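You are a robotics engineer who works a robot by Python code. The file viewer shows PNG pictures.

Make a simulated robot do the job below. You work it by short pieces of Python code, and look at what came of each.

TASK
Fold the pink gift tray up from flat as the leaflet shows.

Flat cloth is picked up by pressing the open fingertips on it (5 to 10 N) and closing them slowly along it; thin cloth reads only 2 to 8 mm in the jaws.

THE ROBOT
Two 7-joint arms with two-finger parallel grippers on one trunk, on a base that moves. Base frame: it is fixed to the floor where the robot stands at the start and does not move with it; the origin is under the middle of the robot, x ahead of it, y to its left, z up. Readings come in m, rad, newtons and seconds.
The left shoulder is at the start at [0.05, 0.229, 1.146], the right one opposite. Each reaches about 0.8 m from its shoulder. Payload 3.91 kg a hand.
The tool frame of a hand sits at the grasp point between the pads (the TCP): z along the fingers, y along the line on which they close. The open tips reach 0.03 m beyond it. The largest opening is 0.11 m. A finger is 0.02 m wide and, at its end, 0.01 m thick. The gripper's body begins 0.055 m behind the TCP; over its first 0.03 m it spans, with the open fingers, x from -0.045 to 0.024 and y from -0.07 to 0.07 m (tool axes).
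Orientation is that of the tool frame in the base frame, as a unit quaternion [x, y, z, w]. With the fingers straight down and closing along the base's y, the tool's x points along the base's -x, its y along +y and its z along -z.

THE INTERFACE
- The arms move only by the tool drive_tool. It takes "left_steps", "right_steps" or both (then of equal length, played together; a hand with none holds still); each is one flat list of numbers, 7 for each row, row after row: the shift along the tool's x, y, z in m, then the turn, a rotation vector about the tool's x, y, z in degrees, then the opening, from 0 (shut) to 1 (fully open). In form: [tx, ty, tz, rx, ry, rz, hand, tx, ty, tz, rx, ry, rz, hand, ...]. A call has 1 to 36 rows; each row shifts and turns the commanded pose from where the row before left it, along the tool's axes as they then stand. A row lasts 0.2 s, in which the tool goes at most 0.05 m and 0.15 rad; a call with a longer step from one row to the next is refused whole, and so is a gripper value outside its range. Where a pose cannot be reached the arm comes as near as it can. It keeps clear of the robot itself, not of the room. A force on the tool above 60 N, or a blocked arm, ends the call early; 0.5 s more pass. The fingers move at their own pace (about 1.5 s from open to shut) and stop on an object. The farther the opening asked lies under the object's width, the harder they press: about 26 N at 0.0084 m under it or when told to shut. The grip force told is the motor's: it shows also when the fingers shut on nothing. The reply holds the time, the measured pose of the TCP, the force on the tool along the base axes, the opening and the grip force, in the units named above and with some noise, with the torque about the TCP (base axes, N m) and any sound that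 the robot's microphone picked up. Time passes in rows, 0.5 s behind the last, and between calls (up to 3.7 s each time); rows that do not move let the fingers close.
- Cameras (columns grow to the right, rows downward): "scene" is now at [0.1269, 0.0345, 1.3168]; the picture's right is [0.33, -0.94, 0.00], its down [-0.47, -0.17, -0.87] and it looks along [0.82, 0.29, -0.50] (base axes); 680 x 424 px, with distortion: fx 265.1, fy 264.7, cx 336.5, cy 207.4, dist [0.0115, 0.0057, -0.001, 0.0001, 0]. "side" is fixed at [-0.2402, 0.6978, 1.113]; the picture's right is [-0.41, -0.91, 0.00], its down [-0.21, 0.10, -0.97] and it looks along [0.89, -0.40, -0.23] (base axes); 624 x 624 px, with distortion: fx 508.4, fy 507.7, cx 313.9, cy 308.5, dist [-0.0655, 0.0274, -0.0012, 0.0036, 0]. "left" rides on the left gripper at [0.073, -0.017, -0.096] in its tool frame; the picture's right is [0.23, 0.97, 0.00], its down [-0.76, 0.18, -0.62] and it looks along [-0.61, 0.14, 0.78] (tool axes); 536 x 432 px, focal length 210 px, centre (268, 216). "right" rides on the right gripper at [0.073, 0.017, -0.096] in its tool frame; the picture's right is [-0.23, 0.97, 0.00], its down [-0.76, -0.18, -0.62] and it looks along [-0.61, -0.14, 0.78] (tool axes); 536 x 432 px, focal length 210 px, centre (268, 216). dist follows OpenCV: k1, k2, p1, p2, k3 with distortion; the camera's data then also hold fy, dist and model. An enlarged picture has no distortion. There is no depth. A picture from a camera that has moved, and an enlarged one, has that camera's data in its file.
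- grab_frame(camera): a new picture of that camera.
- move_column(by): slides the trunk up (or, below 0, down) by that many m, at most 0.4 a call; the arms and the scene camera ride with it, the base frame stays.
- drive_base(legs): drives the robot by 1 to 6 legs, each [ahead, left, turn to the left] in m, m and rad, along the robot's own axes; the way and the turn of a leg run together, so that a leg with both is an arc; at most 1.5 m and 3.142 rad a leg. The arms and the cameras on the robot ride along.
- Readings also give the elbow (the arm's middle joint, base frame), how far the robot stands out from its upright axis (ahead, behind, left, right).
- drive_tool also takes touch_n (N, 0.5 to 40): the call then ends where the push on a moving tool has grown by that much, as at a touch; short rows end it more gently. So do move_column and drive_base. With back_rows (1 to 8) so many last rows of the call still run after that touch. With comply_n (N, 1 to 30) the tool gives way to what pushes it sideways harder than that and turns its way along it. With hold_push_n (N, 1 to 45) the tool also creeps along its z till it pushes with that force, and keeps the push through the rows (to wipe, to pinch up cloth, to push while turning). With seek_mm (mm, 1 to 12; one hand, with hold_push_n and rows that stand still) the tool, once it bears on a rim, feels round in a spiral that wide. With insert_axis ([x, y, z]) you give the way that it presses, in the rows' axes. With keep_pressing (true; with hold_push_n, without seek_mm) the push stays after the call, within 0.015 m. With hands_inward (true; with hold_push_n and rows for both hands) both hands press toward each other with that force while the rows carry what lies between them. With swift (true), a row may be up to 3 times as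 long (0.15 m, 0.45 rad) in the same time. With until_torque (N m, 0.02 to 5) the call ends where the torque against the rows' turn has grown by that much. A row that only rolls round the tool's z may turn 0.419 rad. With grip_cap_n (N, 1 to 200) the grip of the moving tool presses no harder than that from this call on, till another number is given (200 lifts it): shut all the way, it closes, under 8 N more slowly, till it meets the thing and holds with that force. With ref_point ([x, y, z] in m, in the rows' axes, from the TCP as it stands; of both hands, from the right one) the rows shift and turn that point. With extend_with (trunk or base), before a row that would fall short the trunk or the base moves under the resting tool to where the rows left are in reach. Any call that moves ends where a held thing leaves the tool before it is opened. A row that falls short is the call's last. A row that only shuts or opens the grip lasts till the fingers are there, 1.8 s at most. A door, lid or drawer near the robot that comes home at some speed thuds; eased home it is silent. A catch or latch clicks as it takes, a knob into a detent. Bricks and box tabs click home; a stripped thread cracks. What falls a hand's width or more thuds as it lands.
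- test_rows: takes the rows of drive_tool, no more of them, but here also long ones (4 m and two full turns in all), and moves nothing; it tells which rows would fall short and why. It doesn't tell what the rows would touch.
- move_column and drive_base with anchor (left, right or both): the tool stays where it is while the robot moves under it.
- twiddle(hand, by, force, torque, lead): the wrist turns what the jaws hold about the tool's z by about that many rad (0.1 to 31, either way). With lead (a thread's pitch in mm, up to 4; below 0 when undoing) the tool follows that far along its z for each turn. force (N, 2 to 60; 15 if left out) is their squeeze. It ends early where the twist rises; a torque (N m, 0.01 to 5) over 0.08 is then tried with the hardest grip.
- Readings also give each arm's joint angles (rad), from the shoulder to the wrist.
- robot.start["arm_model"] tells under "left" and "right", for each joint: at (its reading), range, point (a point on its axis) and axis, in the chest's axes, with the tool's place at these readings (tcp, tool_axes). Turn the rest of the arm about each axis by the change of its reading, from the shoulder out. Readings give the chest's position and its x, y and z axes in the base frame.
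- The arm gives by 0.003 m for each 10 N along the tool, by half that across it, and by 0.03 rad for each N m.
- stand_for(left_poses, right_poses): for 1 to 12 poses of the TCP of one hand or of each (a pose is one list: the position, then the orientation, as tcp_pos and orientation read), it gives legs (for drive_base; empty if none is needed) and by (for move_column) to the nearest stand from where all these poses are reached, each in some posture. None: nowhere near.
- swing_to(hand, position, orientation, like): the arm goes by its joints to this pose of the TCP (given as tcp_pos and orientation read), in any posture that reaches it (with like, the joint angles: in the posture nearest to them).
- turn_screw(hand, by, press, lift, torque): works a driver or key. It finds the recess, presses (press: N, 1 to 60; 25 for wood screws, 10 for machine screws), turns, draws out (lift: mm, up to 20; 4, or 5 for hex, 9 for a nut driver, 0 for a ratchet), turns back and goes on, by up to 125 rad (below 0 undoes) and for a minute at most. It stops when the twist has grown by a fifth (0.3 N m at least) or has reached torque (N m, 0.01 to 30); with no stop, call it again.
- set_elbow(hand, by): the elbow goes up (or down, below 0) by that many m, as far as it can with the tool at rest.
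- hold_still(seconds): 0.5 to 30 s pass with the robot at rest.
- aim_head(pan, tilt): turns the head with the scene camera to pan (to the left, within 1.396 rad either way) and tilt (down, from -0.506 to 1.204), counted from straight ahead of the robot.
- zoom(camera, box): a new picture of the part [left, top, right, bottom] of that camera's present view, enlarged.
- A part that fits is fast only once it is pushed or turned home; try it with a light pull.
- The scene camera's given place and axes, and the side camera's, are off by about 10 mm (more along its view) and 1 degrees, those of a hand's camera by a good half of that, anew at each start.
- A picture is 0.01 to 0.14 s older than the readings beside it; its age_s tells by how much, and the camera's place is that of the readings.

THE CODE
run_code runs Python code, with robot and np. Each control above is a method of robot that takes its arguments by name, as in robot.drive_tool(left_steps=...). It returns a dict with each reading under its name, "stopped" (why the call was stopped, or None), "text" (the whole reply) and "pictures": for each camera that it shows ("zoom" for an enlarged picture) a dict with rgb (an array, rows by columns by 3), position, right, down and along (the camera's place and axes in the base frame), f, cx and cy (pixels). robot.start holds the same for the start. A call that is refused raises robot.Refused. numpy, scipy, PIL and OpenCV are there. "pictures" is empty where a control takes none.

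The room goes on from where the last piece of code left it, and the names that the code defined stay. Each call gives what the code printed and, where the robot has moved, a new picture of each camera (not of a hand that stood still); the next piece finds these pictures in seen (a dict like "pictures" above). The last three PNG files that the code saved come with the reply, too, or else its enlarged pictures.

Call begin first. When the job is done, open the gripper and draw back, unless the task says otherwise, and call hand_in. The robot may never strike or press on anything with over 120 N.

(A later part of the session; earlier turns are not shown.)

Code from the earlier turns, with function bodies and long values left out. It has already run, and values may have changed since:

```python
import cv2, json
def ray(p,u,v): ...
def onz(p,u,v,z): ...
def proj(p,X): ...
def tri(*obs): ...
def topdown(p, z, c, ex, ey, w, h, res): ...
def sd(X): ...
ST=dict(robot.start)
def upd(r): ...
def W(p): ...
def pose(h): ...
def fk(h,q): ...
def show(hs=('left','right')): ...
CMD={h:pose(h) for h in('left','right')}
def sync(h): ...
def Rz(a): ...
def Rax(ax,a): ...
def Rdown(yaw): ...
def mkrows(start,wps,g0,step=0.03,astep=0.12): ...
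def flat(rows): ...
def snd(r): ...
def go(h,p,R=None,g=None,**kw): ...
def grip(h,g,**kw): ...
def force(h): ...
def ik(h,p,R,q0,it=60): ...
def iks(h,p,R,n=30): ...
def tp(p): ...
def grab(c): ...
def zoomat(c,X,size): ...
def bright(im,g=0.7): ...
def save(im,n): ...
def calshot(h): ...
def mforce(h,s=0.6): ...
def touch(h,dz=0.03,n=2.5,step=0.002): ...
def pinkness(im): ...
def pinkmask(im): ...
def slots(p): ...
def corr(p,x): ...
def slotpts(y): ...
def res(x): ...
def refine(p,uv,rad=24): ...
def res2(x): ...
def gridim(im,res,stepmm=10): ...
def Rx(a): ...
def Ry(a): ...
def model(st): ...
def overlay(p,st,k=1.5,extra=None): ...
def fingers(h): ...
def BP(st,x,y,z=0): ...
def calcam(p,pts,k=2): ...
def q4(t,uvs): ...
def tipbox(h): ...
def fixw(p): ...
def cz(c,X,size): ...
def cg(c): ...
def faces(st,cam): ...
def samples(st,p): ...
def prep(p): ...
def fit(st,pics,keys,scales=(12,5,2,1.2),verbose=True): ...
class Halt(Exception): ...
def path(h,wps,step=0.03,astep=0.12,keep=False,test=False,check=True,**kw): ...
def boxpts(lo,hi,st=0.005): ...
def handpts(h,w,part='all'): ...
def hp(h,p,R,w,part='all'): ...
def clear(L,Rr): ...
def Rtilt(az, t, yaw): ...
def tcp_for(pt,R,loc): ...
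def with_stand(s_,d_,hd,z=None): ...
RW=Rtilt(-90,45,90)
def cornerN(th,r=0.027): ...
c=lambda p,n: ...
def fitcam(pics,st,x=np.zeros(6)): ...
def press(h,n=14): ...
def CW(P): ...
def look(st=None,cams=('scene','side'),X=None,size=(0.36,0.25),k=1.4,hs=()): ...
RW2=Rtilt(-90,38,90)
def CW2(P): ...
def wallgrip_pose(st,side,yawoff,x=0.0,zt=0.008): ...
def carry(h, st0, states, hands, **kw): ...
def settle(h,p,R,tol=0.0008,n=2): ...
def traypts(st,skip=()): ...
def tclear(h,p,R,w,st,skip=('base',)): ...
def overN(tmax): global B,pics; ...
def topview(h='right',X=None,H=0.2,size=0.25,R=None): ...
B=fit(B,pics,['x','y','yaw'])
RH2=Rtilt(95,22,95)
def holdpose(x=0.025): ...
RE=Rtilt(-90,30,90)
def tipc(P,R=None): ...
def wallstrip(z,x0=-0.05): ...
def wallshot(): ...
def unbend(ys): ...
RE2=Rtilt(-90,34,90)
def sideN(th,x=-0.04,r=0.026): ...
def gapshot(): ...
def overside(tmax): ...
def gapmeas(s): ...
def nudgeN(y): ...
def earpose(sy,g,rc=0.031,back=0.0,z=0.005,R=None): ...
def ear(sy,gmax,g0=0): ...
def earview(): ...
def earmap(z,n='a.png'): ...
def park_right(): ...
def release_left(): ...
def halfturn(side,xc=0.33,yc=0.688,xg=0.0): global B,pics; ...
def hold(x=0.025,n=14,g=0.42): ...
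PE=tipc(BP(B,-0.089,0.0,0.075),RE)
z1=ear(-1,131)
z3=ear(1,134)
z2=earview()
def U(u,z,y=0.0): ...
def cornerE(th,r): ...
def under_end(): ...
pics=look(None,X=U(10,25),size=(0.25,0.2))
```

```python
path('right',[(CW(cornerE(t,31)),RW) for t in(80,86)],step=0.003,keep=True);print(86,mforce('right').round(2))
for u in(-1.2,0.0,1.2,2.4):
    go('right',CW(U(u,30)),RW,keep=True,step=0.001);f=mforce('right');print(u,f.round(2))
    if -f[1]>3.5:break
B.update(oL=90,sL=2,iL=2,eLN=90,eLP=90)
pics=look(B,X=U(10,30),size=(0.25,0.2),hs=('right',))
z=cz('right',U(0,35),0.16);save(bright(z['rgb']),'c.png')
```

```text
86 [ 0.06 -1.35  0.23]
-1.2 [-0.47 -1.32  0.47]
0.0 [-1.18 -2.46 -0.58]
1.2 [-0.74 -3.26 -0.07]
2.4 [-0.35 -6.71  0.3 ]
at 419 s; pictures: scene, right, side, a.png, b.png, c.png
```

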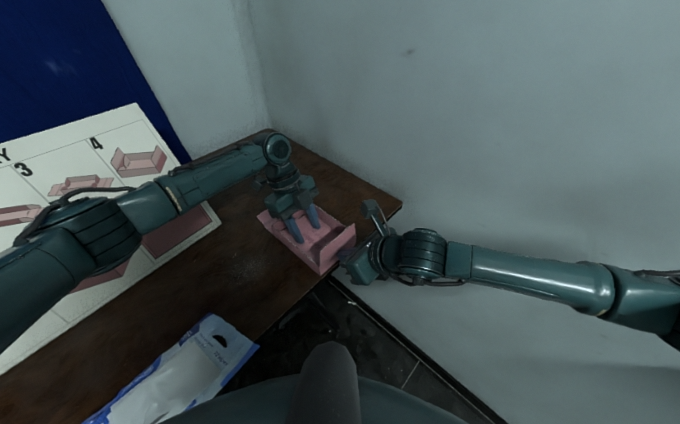

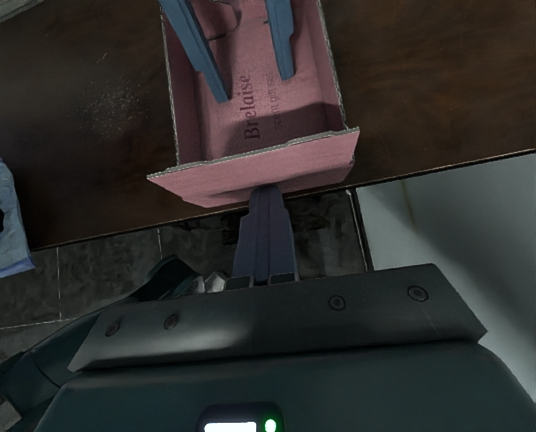

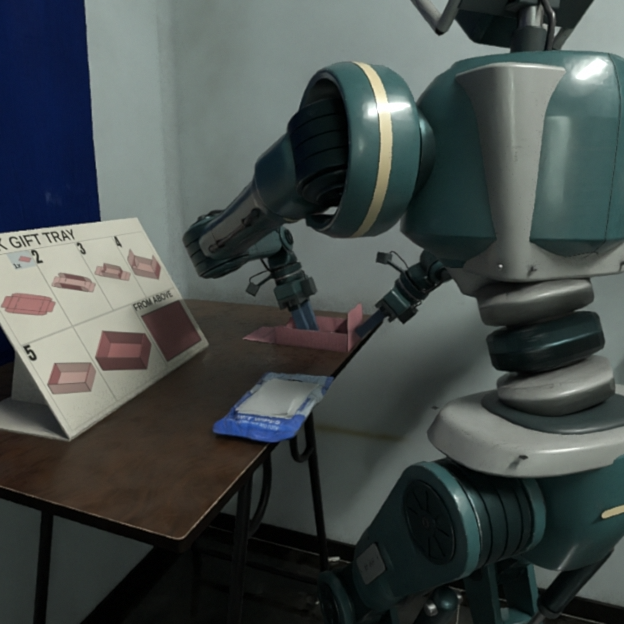

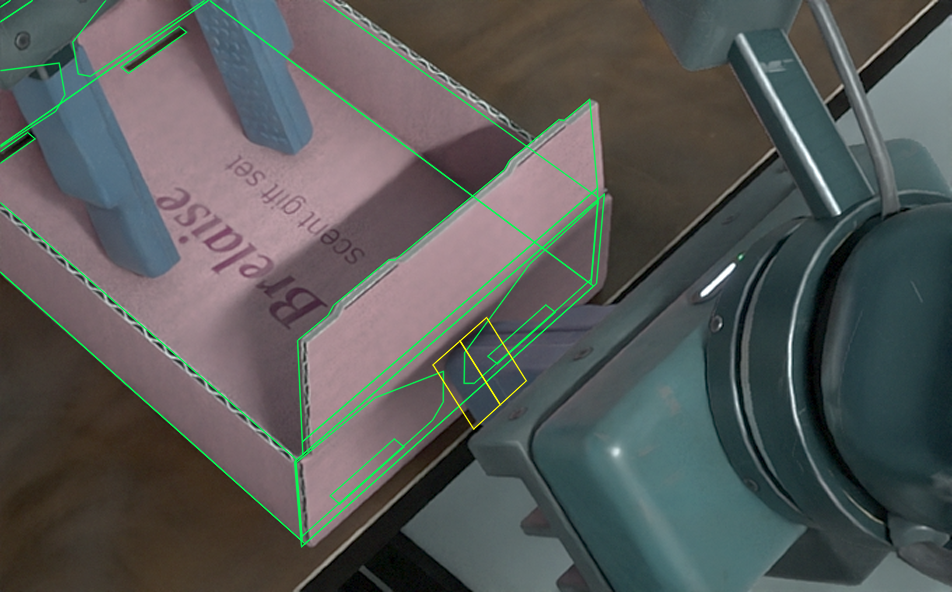

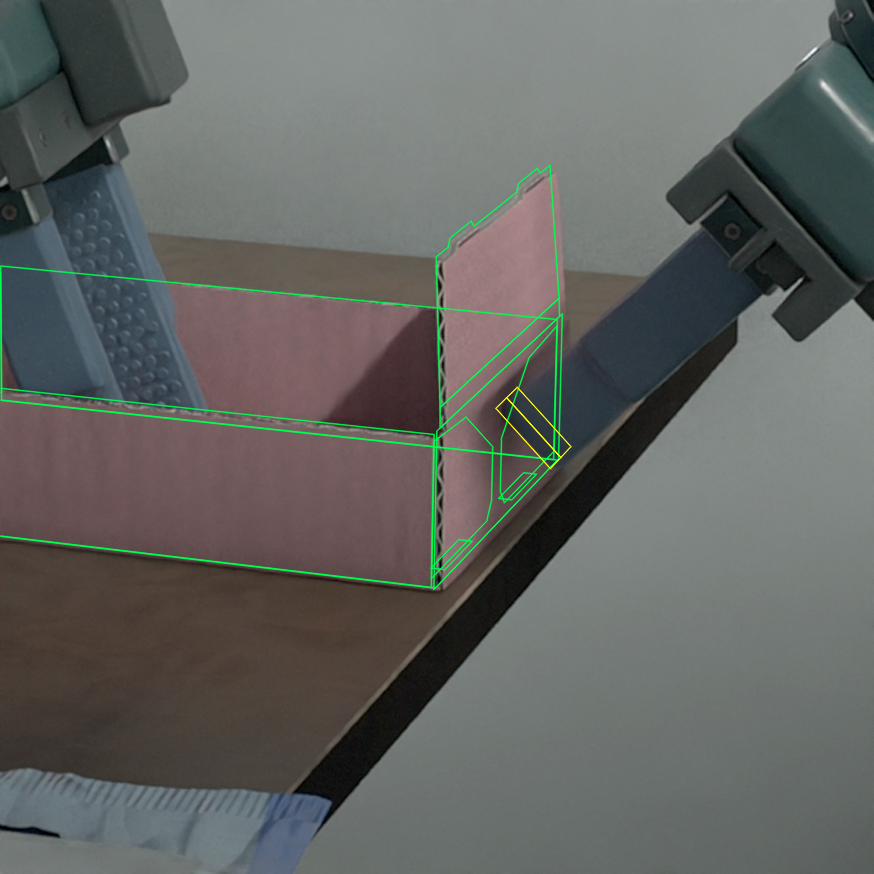

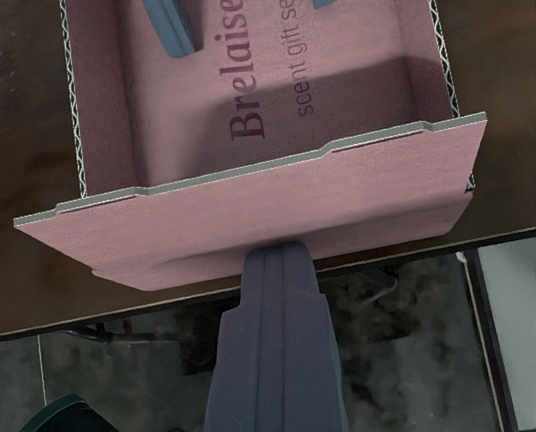

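```python
path('right',[(CW(cornerE(t,32)),RW) for t in(80,68,58)]+[(CW(U(-50,20)),RW),(CW(U(-100,40)),RW)],step=0.008,keep=True)
pics=look(None,size=(0.40,0.36));B=fit(dict(B,oL=60),pics,['x','y','yaw','oL','sL'])
save(overlay(pics[1],B,1.4),'c.png')
park_right();release_left();halfturn('N')
```

```text
{'x': 0.3325, 'y': 0.6883, 'yaw': 89.7, 'wN': 90.0, 'wP': 90.0, 'eRP': 92.5, 'eRN': 88.5, 'eLN': 90.0, 'eLP': 90.0, 'oL': 64.7, 'sL': 3.1, 'iL': 2.0} med 0.44 n 645
left p [0.3891 0.6866 0.8189] z [-0.002  0.001 -1.   ] y [ 1.     0.    -0.002] F [-0.4  0.   0.5] w 0.0013 gf 12.4 elb [0.088 0.711 1.042] q [ 1.23  0.11 -1.4   0.99  1.22 -1.49 -1.42]
t 431.7 stopped None
left p [0.2717 0.6876 0.821 ] z [ 0.002 -0.001 -1.   ] y [-1.    -0.    -0.002] F [ 0.4 -0.1 -0.9] w 0.0013 gf 12.6 elb [-0.019  0.745  0.963] q [ 0.88  0.42 -1.04  1.61  0.94 -1.76  1.82]
t 442.0 stopped None
{'x': 0.3291, 'y': 0.6869, 'yaw': 90.0, 'wP': 90.0, 'wN': 90.0, 'eLN': 92.5, 'eLP': 88.5, 'eRP': 90.0, 'eRN': 90.0, 'oR': 64.7, 'sR': 3.1, 'iR': 2.0} med 0.74 n 545
at 451 s; pictures: scene, right, left, side, c.png, a.png, b.png
```

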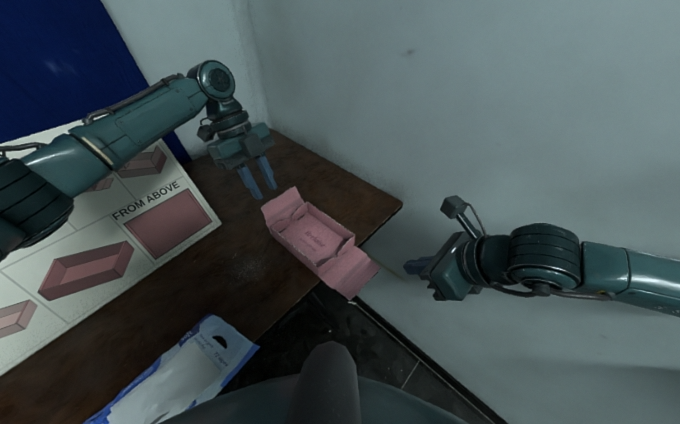

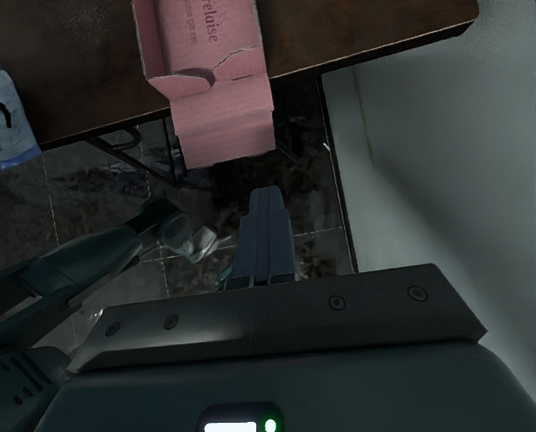

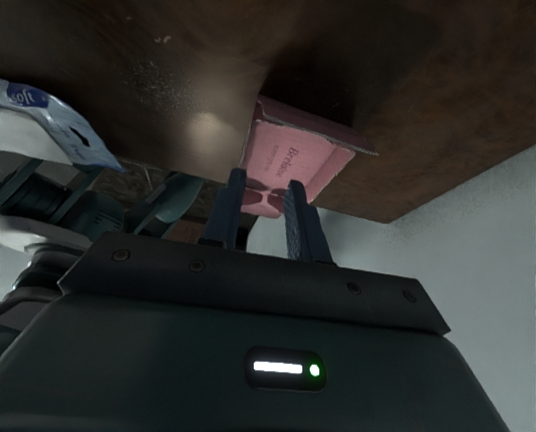

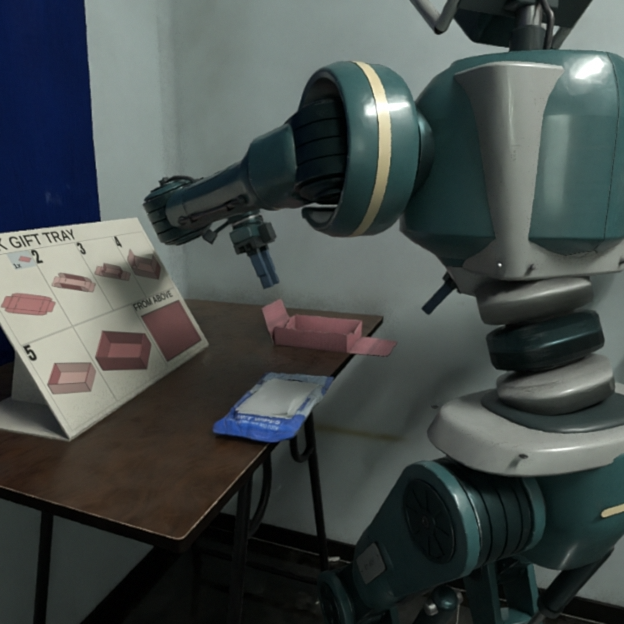

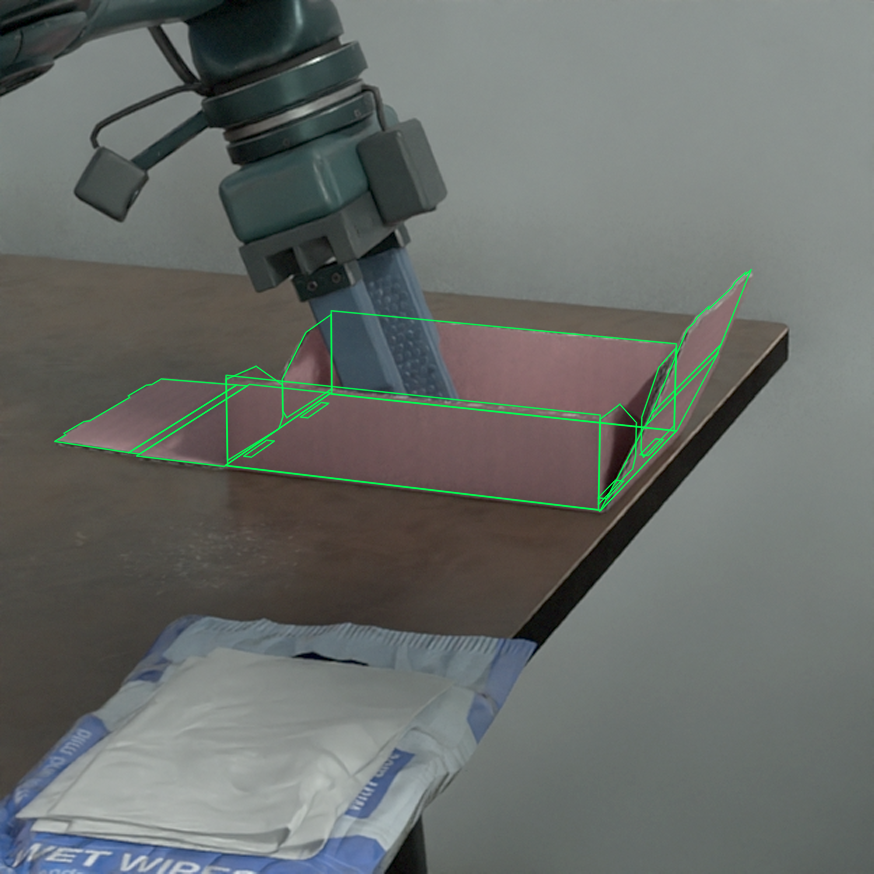

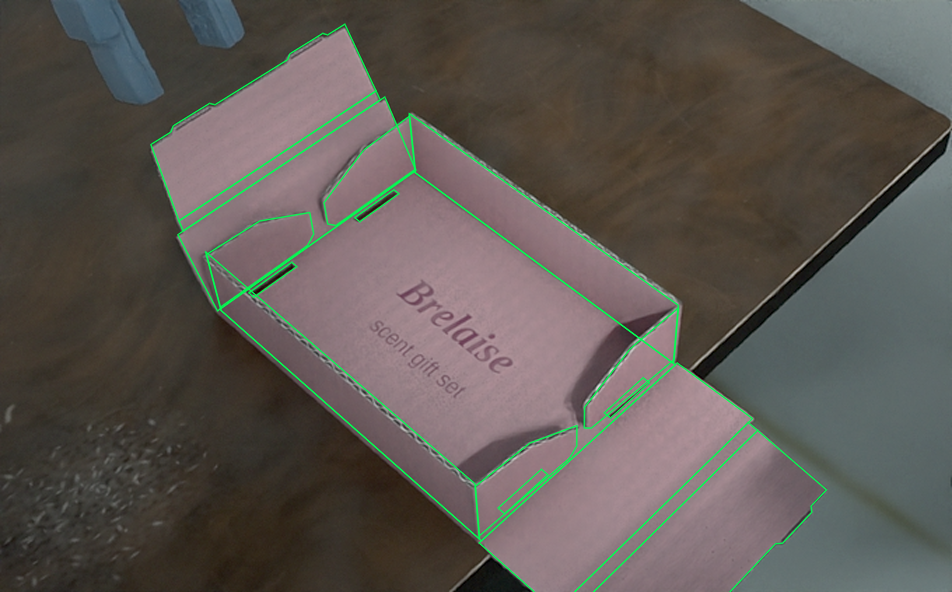

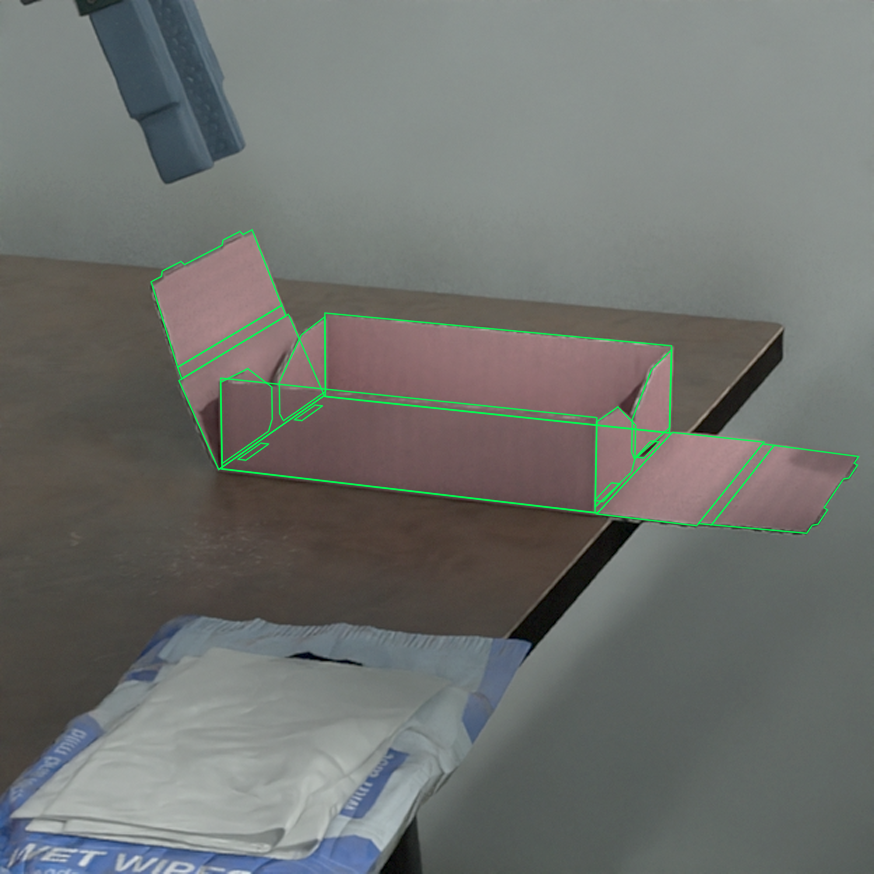

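```python
upd(robot.set_elbow(hand='left',by=0.04));show(['left'])
def RT(al): return Rtilt(B['yaw']-180,al,B['yaw']-90)     # closes along the tray's length, camera to the right
def tuckpose(al,w,uq,zq):
    R=RT(al);return tcp_for(U(uq,zq),R,[0,w/2000.,0.03]),R   # outer finger's pad corner at (uq,zq)
print(RT(0),RT(45)[:,1])
for x in(0.025,0.035,0.04):
    pH=holdpose(x);print(x,tclear('left',pH,RH2,0.046,B),[clear((pH,RH2,0.046),(*tuckpose(*a_),a_[1]/1000))[0] for a_ in[(50,30,-1.2,28),(20,30,-1.2,28),(0,30,-1.2,22),(0,8,-1.2,12)]])
for a_ in[(55,30,-1.2,28),(25,30,-1.2,28),(0,30,-1.2,22)]:
    q,e=ik('right',*tuckpose(*a_),np.array(ST['right_joint angles'])+[0,0,0,0,0,0,1.5]);print(a_,q.round(2),e,fk('right',q)[2][3].round(3))
hold(0.035)
PV=tipc(BP(B,-0.075,0.012,0.06),RE2)
go('right',PV,RE2);settle('right',PV,RE2)
s=gapshot();print(gapmeas(s[120:]));save(gridim(bright(s),0.000125,5),'a.png')
```

```text
left p [0.2877 0.7893 0.9307] z [ 0.035 -0.379 -0.925] y [0.996 0.091 0.001] F [-0.6 -0.2 -0.2] w 0.0296 gf 0.1 elb [-0.012  0.8    1.106] q [ 1.44  0.56 -1.46  1.14  1.84 -1.58 -1.61]
t 451.7 stopped None
[[ 1.      0.0001  0.    ]
 [ 0.0001 -1.      0.    ]
 [ 0.      0.     -1.    ]] [ 0.0001 -0.7071 -0.7071]
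0.025 {'iR': 9.6} [np.float64(0.075), np.float64(0.044), np.float64(0.003), np.float64(0.012)]
0.035 {} [np.float64(0.084), np.float64(0.054), np.float64(0.011), np.float64(0.022)]
0.04 {} [np.float64(0.089), np.float64(0.058), np.float64(0.016), np.float64(0.027)]
(55, 30, -1.2, 28) [ 0.85  0.67 -1.41  1.99 -2.78  0.68  2.29] 1.586302351615051e-05 [0.439 0.155 0.976]
(25, 30, -1.2, 28) [ 1.13  0.43 -1.47  1.79 -2.19  1.19  2.08] 1.4502284724315614e-06 [0.45  0.251 1.022]
(0, 30, -1.2, 22) [ 1.25  0.16 -1.51  1.38 -1.89  1.52  1.94] 0.00016769086301489882 [0.418 0.334 1.046]
STOP stopped in row 5 (left hand): the force on the tool changed by as much as was asked; the commanded pose now li
touch [0.3302 0.7215 0.8133] F [-0.21 -0.05 -0.13]
press [0.3304 0.7216 0.8129] [-3.8 -0.1 14.3] None
(np.float64(-53.2), np.float64(57.8), np.float64(111.0))
at 462 s; pictures: scene, right, left, side, a.png
```

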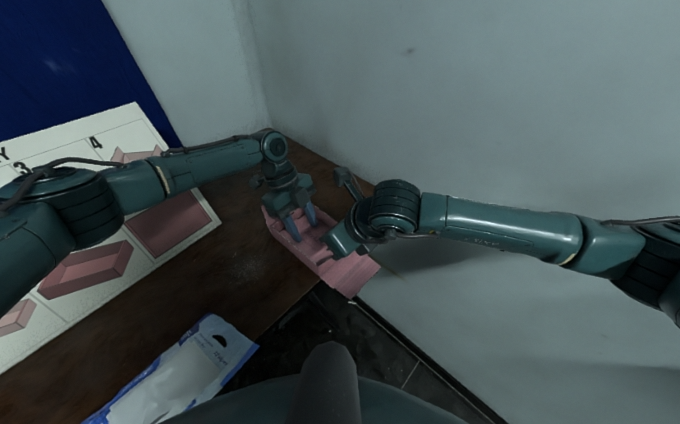

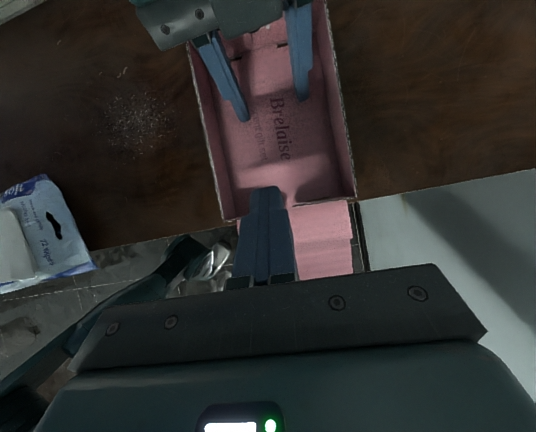

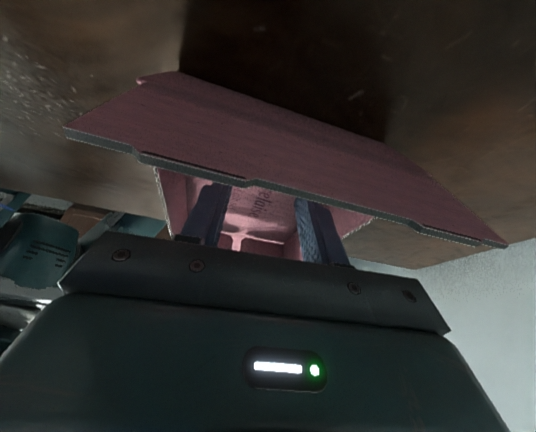

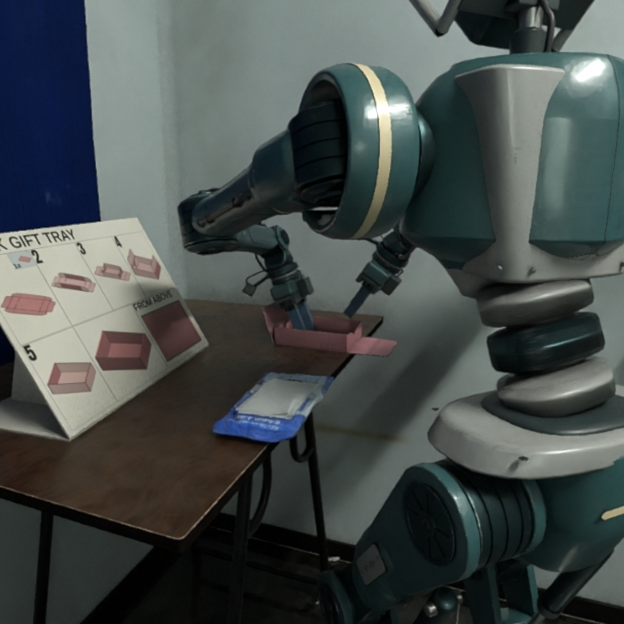

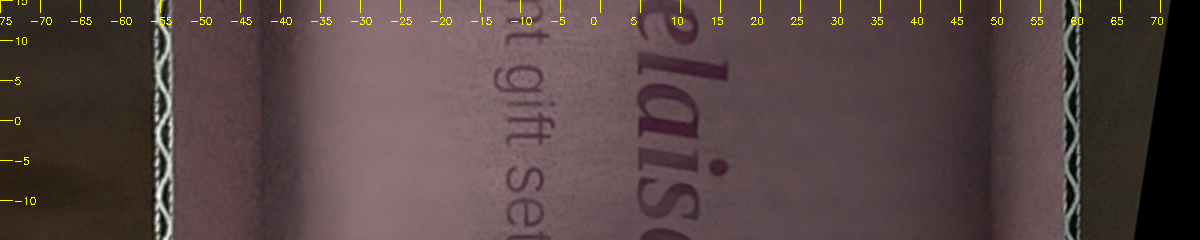

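```python
B.update(wP=88.7,wN=90)
go('right',CW(U(-100,65)),RW,keep=True)
under_end()
path('right',[(CW(U(-68,-5)),RW),(CW(cornerE(15,68)),RW),(CW(cornerE(30,66)),RW)]+[(CW(cornerE(t,r)),RW) for t,r in[(42,62),(52,54),(60,44),(66,34),(72,31),(80,31),(86,31)]],step=0.005,keep=True);print(mforce('right').round(2))
for u in(-1.2,0.0,1.0,2.0):
    go('right',CW(U(u,30)),RW,keep=True,step=0.001);f=mforce('right');print(u,f.round(2))
    if -f[1]>2.8:break
save(overlay(cz('side',BP(B,0,0,0.03),0.28),None,1.2),'c.png')
path('right',[(CW(cornerE(t,32)),RW) for t in(80,68,58)]+[(CW(U(-50,20)),RW),(CW(U(-100,40)),RW)],step=0.008,keep=True)
go('right',*tuckpose(55,30,-85,30),g=30/110,keep=True);settle('right',*tuckpose(55,30,-85,30));show()
pics=look(None,size=(0.36,0.30));B=fit(dict(B,oL=65,sL=3,iL=2),pics,['x','y','yaw','oL','sL'])
save(overlay(pics[0],B,1.4,fingers('right')),'a.png');save(overlay(pics[1],B,1.4,fingers('right')),'b.png')
```

```text
[ 0.17 -1.2  -0.03]
-1.2 [-0.17 -0.79  0.41]
0.0 [-0.12 -1.19  0.06]
1.0 [-0.73 -2.07 -1.25]
2.0 [-0.8  -4.2  -1.27]
left p [0.3307 0.7218 0.8118] z [ 0.035 -0.373 -0.927] y [0.996 0.088 0.002] F [-1.3  1.4 14.5] w 0.047 gf 1.1 elb [0.031 0.765 1.053] q [ 1.25  0.37 -1.5   1.04  1.73 -1.37 -1.59]
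right p [0.3287 0.5069 0.8412] z [-0.     0.818 -0.575] y [ 0.005 -0.575 -0.818] F [ 0.1 -0.1  0.1] w 0.0301 gf 0.0 elb [0.382 0.056 0.937] q [ 0.36  0.83 -0.96  2.22 -2.67  0.73  1.92]
t 487.8 stopped None
{'x': 0.3295, 'y': 0.687, 'yaw': 90.0, 'wP': 88.7, 'wN': 90.0, 'eLN': 92.5, 'eLP': 88.5, 'eRP': 90.0, 'eRN': 90.0, 'oR': 64.7, 'sR': 3.1, 'iR': 2.0, 'oL': 84.1, 'sL': -38.3, 'iL': 2.0} med 0.84 n 488
at 488 s; pictures: scene, right, side, c.png, a.png, b.png
```

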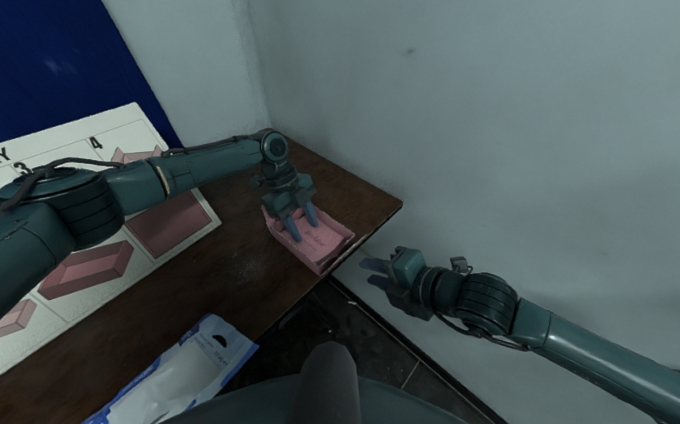

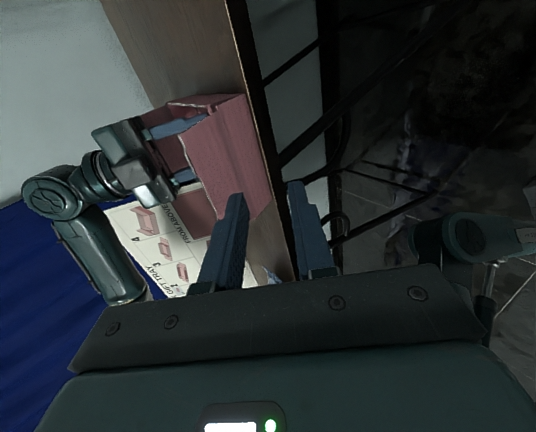

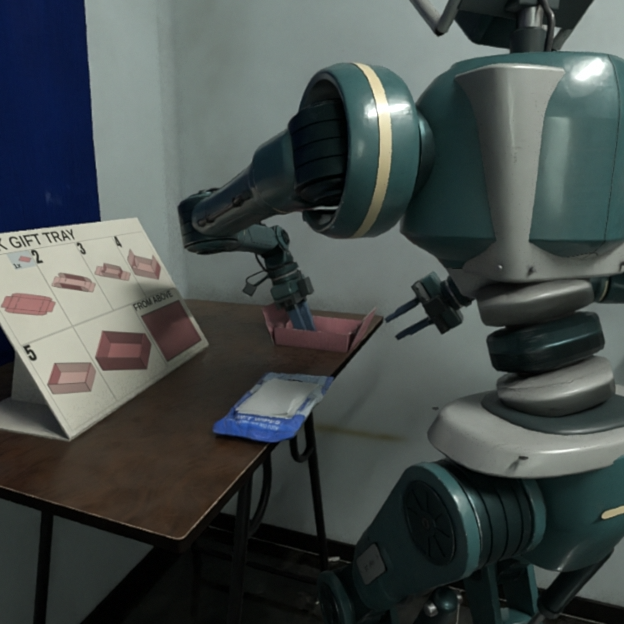

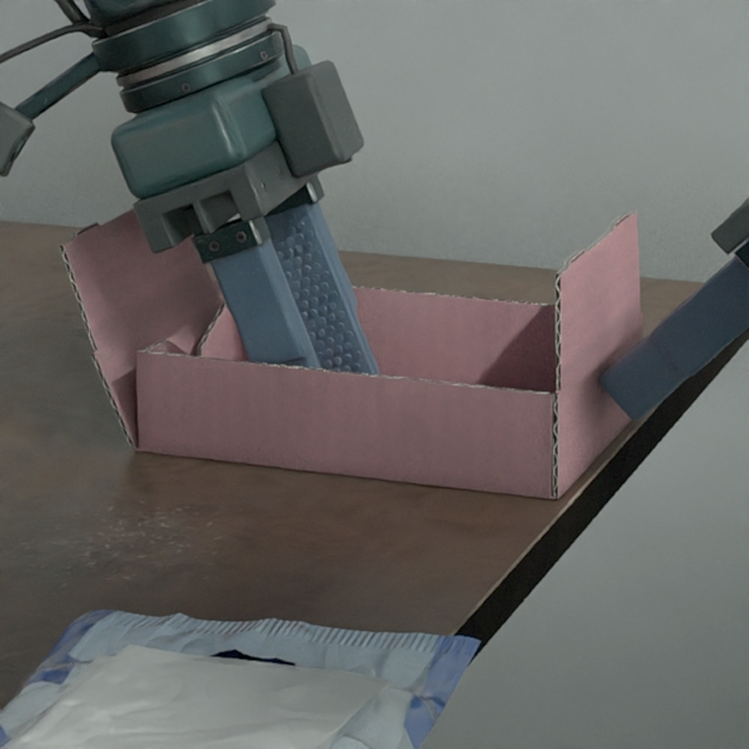

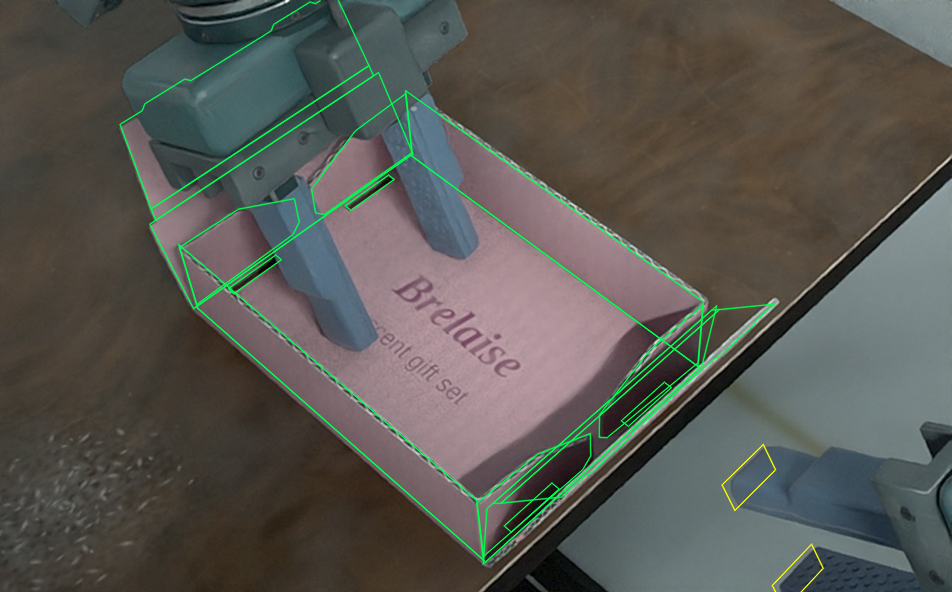

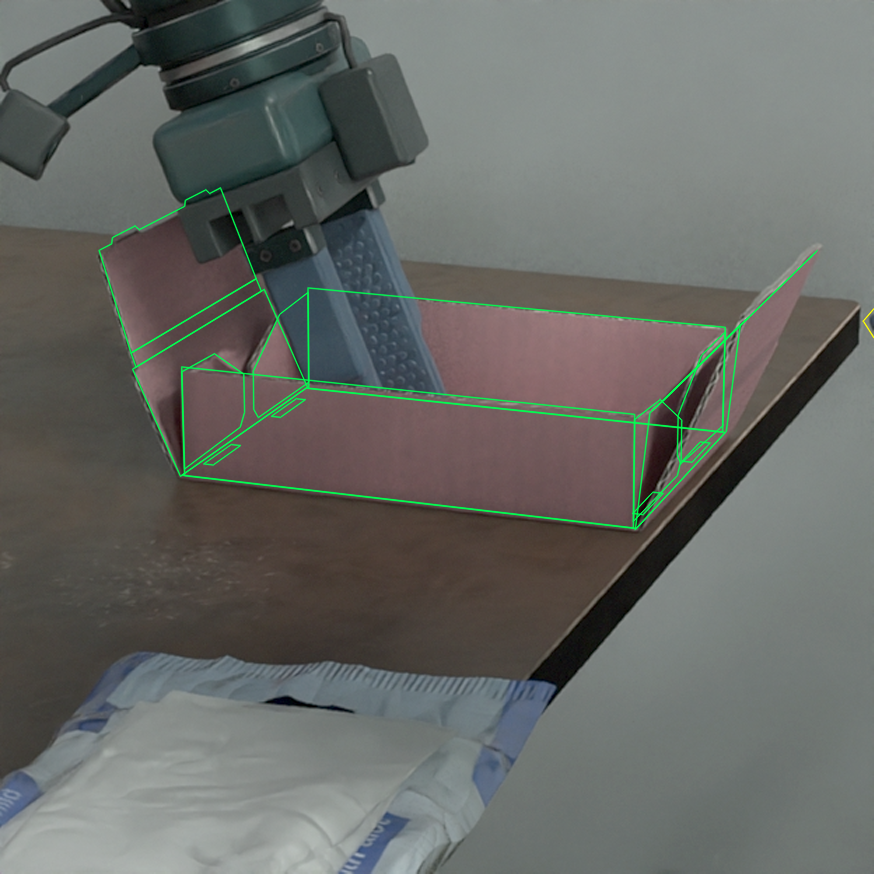

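```python
B.update(oL=63,sL=3,iL=2,eLN=90,eLP=90)
def tk(lst,step=0.003,astep=0.06,**kw):
    r=path('right',[(*tuckpose(al,w,uq,zq),w/110) for al,w,uq,zq in lst],step=step,astep=astep,keep=True,**kw);print(lst[-1],'F',mforce('right').round(2),'w',ST['right_grip_width'],'gf',ST['right_grasp_force'],'L',force('left').round(1));return r
def sideshot(n,size=0.13): 
    z=cz('side',U(12,30),size);save(overlay(z,None,1.3,fingers('right')),n);return z
tk([(55,30,-55,30)],step=0.012)
tk([(55,30,-22,30)],step=0.005);sideshot('a.png')
tk([(55,30,-4,29)]);sideshot('b.png')
z=cz('right',U(10,35),0.15);save(bright(z['rgb']),'c.png')
```

```text
(55, 30, -55, 30) F [0.31 0.19 0.19] w 0.0301 gf 0.1 L [-0.2 -0.1 14.6]
(55, 30, -22, 30) F [ 0.01 -0.27 -0.09] w 0.03 gf 0.0 L [-0.6  0.9 13.7]
(55, 30, -4, 29) F [-0.23 -2.44  0.69] w 0.03 gf 0.0 L [-0.8  1.5 14.1]
at 494 s; pictures: scene, right, side, a.png, b.png, c.png
```

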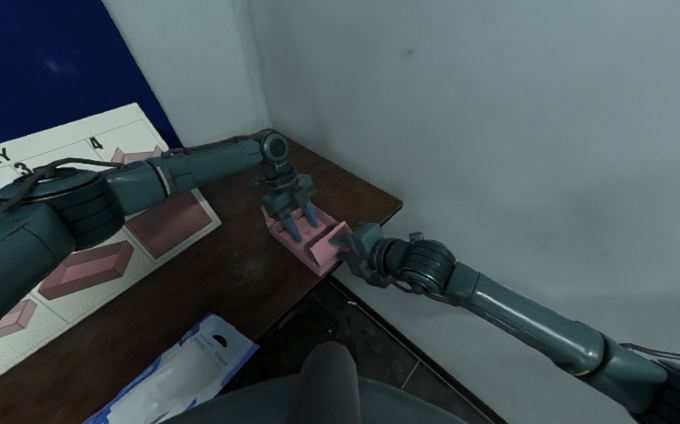

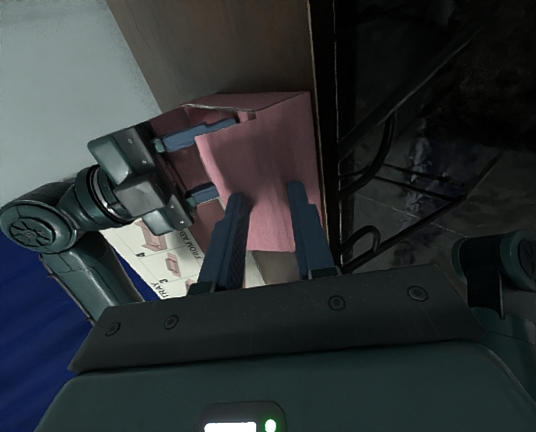

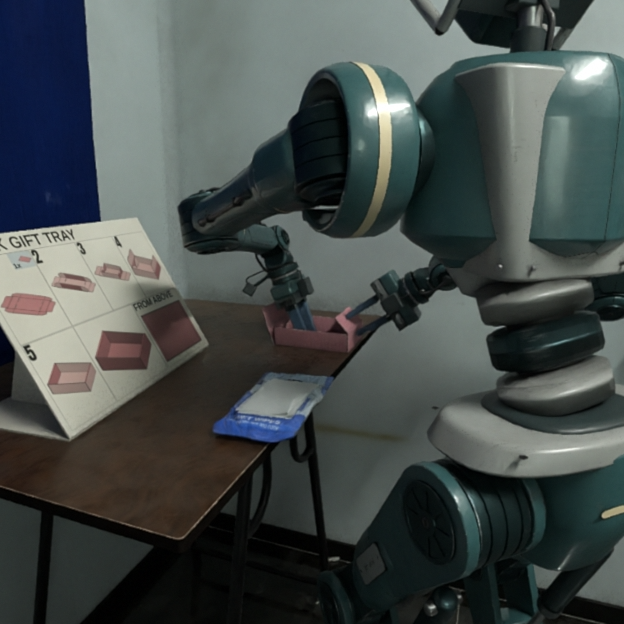

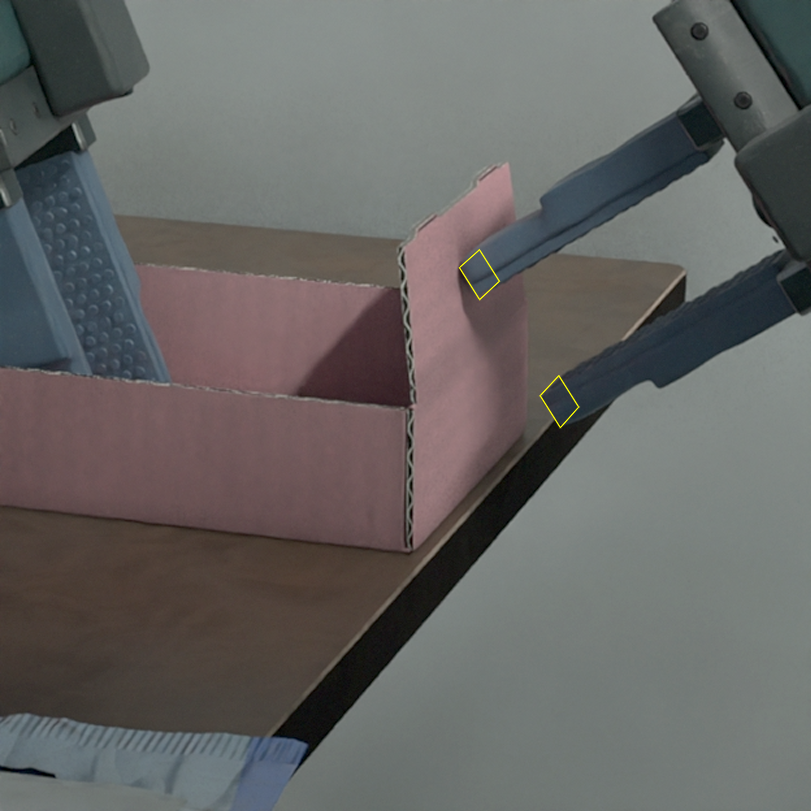

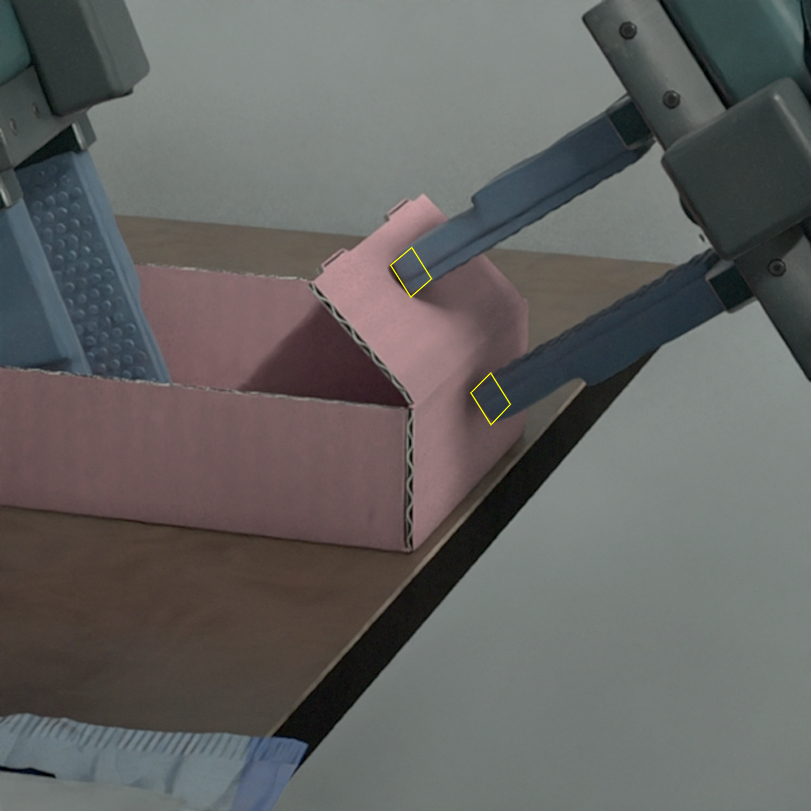

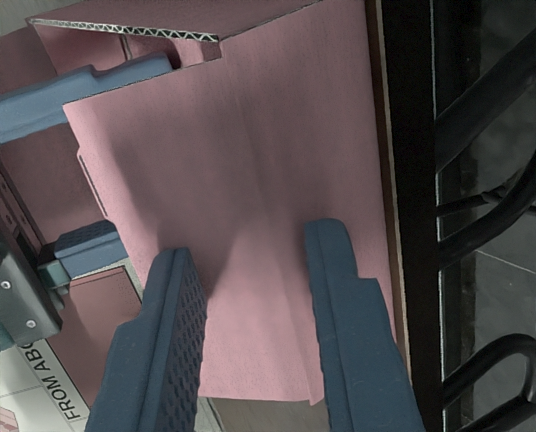

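```python
tk([(50,30,-2.5,29),(42,30,-2,29),(35,30,-2,28.5)]);sideshot('a.png')
tk([(28,30,-2,28),(21,30,-2,27.5),(15,30,-2,27)]);sideshot('b.png')
z=cz('right',U(10,30),0.16);save(bright(cv2.resize(z['rgb'],None,fx=1.6,fy=1.6)),'c.png')
```

```text
(35, 30, -2, 28.5) F [-0.95 -0.73  1.34] w 0.0301 gf 0.1 L [-1.3  1.2 13.8]
(15, 30, -2, 27) F [ 0.17 -0.18  1.13] w 0.0301 gf 0.1 L [-0.6  0.2 12.8]
at 499 s; pictures: scene, right, side, a.png, b.png, c.png
```

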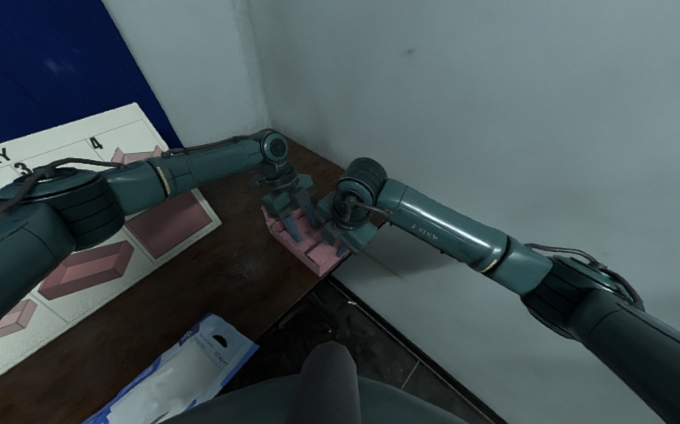

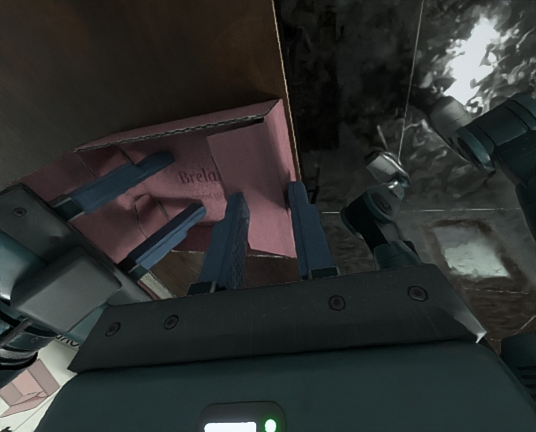

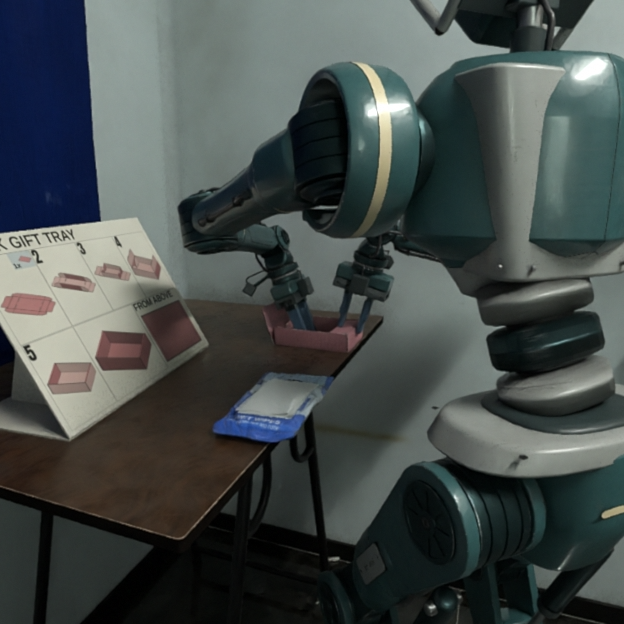

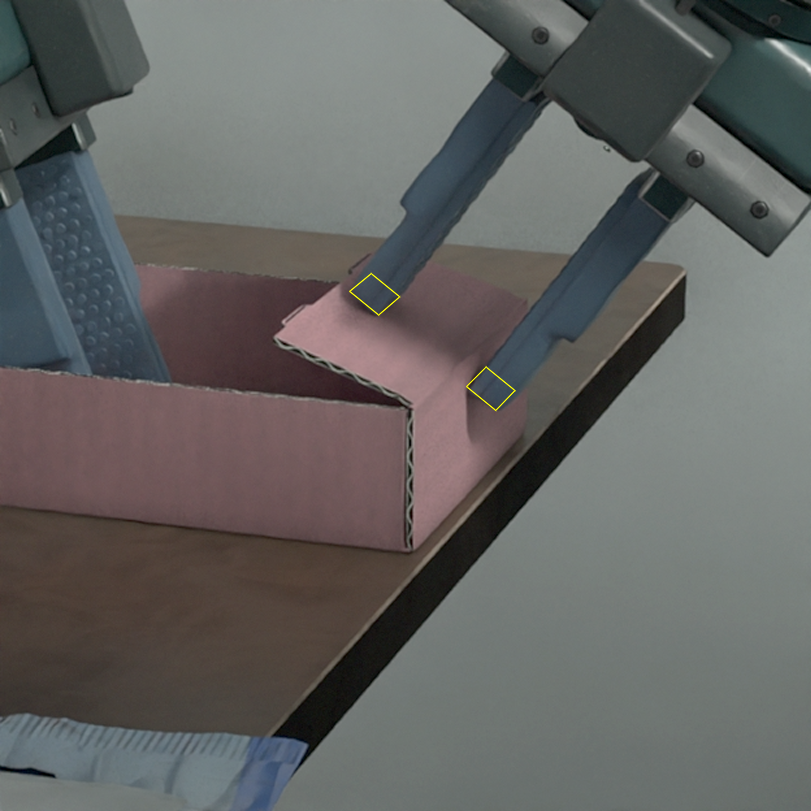

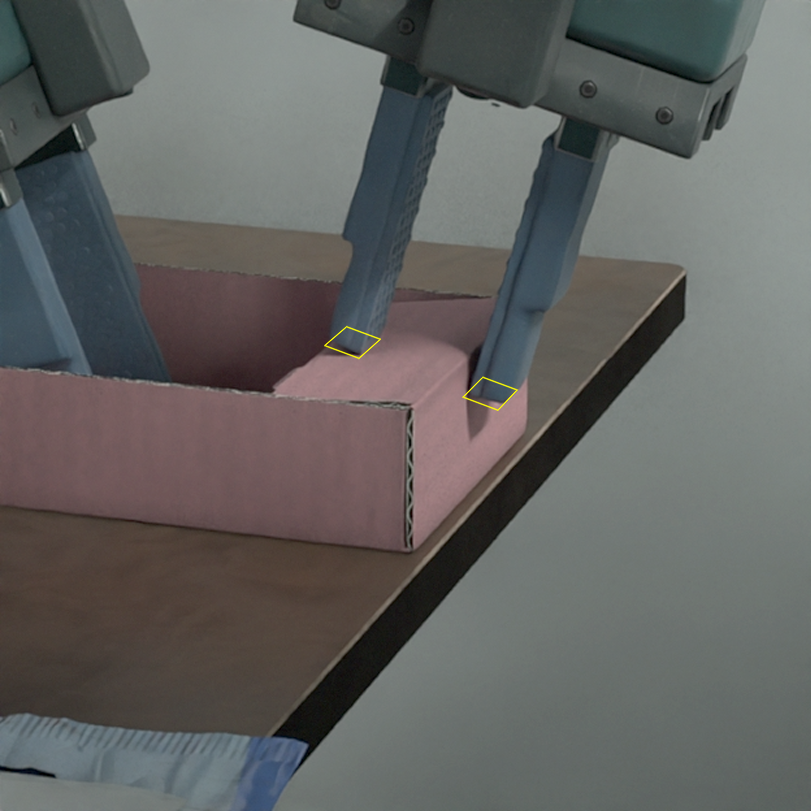

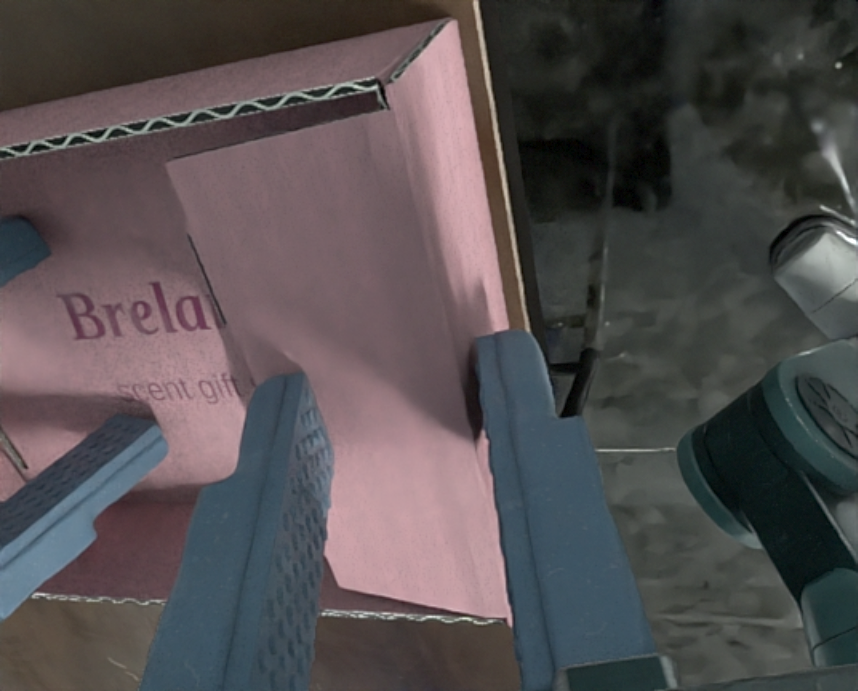

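```python
tk([(11,30,-2,24),(8,30,-2,20)])
tk([(7,26,-2,19.5),(5,22,-2,19)],step=0.001);sideshot('a.png')
tk([(3,22,-2,15),(2,22,-2,12)],step=0.002);sideshot('b.png')
z=cz('right',U(10,20),0.16);save(bright(cv2.resize(z['rgb'],None,fx=1.6,fy=1.6)),'c.png')
```

```text
(8, 30, -2, 20) F [-0.27 -0.93  2.03] w 0.03 gf 0.4 L [-0.4  1.3 13.3]
(5, 22, -2, 19) F [-0.12 -0.97  3.56] w 0.0218 gf 1.8 L [-0.8  0.9 13.2]
STOP stopped in row 4 (right hand): the held thing left the tool; the commanded pose is now the measured one
Traceback (most recent call last):
  File "code59", line 4, in <module>
    tk([(3,22,-2,15),(2,22,-2,12)],step=0.002);sideshot('b.png')
    ~~^^^^^^^^^^^^^^^^^^^^^^^^^^^^^^^^^^^^^^^^
  File "code57", line 4, in tk
    r=path('right',[(*tuckpose(al,w,uq,zq),w/110) for al,w,uq,zq in lst],step=step,astep=astep,keep=True,**kw);print(lst[-1],'F',mforce('right').round(2),'w',ST['right_grip_width'],'gf',ST['right_grasp_force'],'L',force('left').round(1));return r
  File "code25", line 17, in path
    if 'touch_n' not in kw: raise Halt('stop')
                            ^^^^^^^^^^^^^^^^^^
Halt: stop
at 504 s; pictures: scene, right, side, a.png
```

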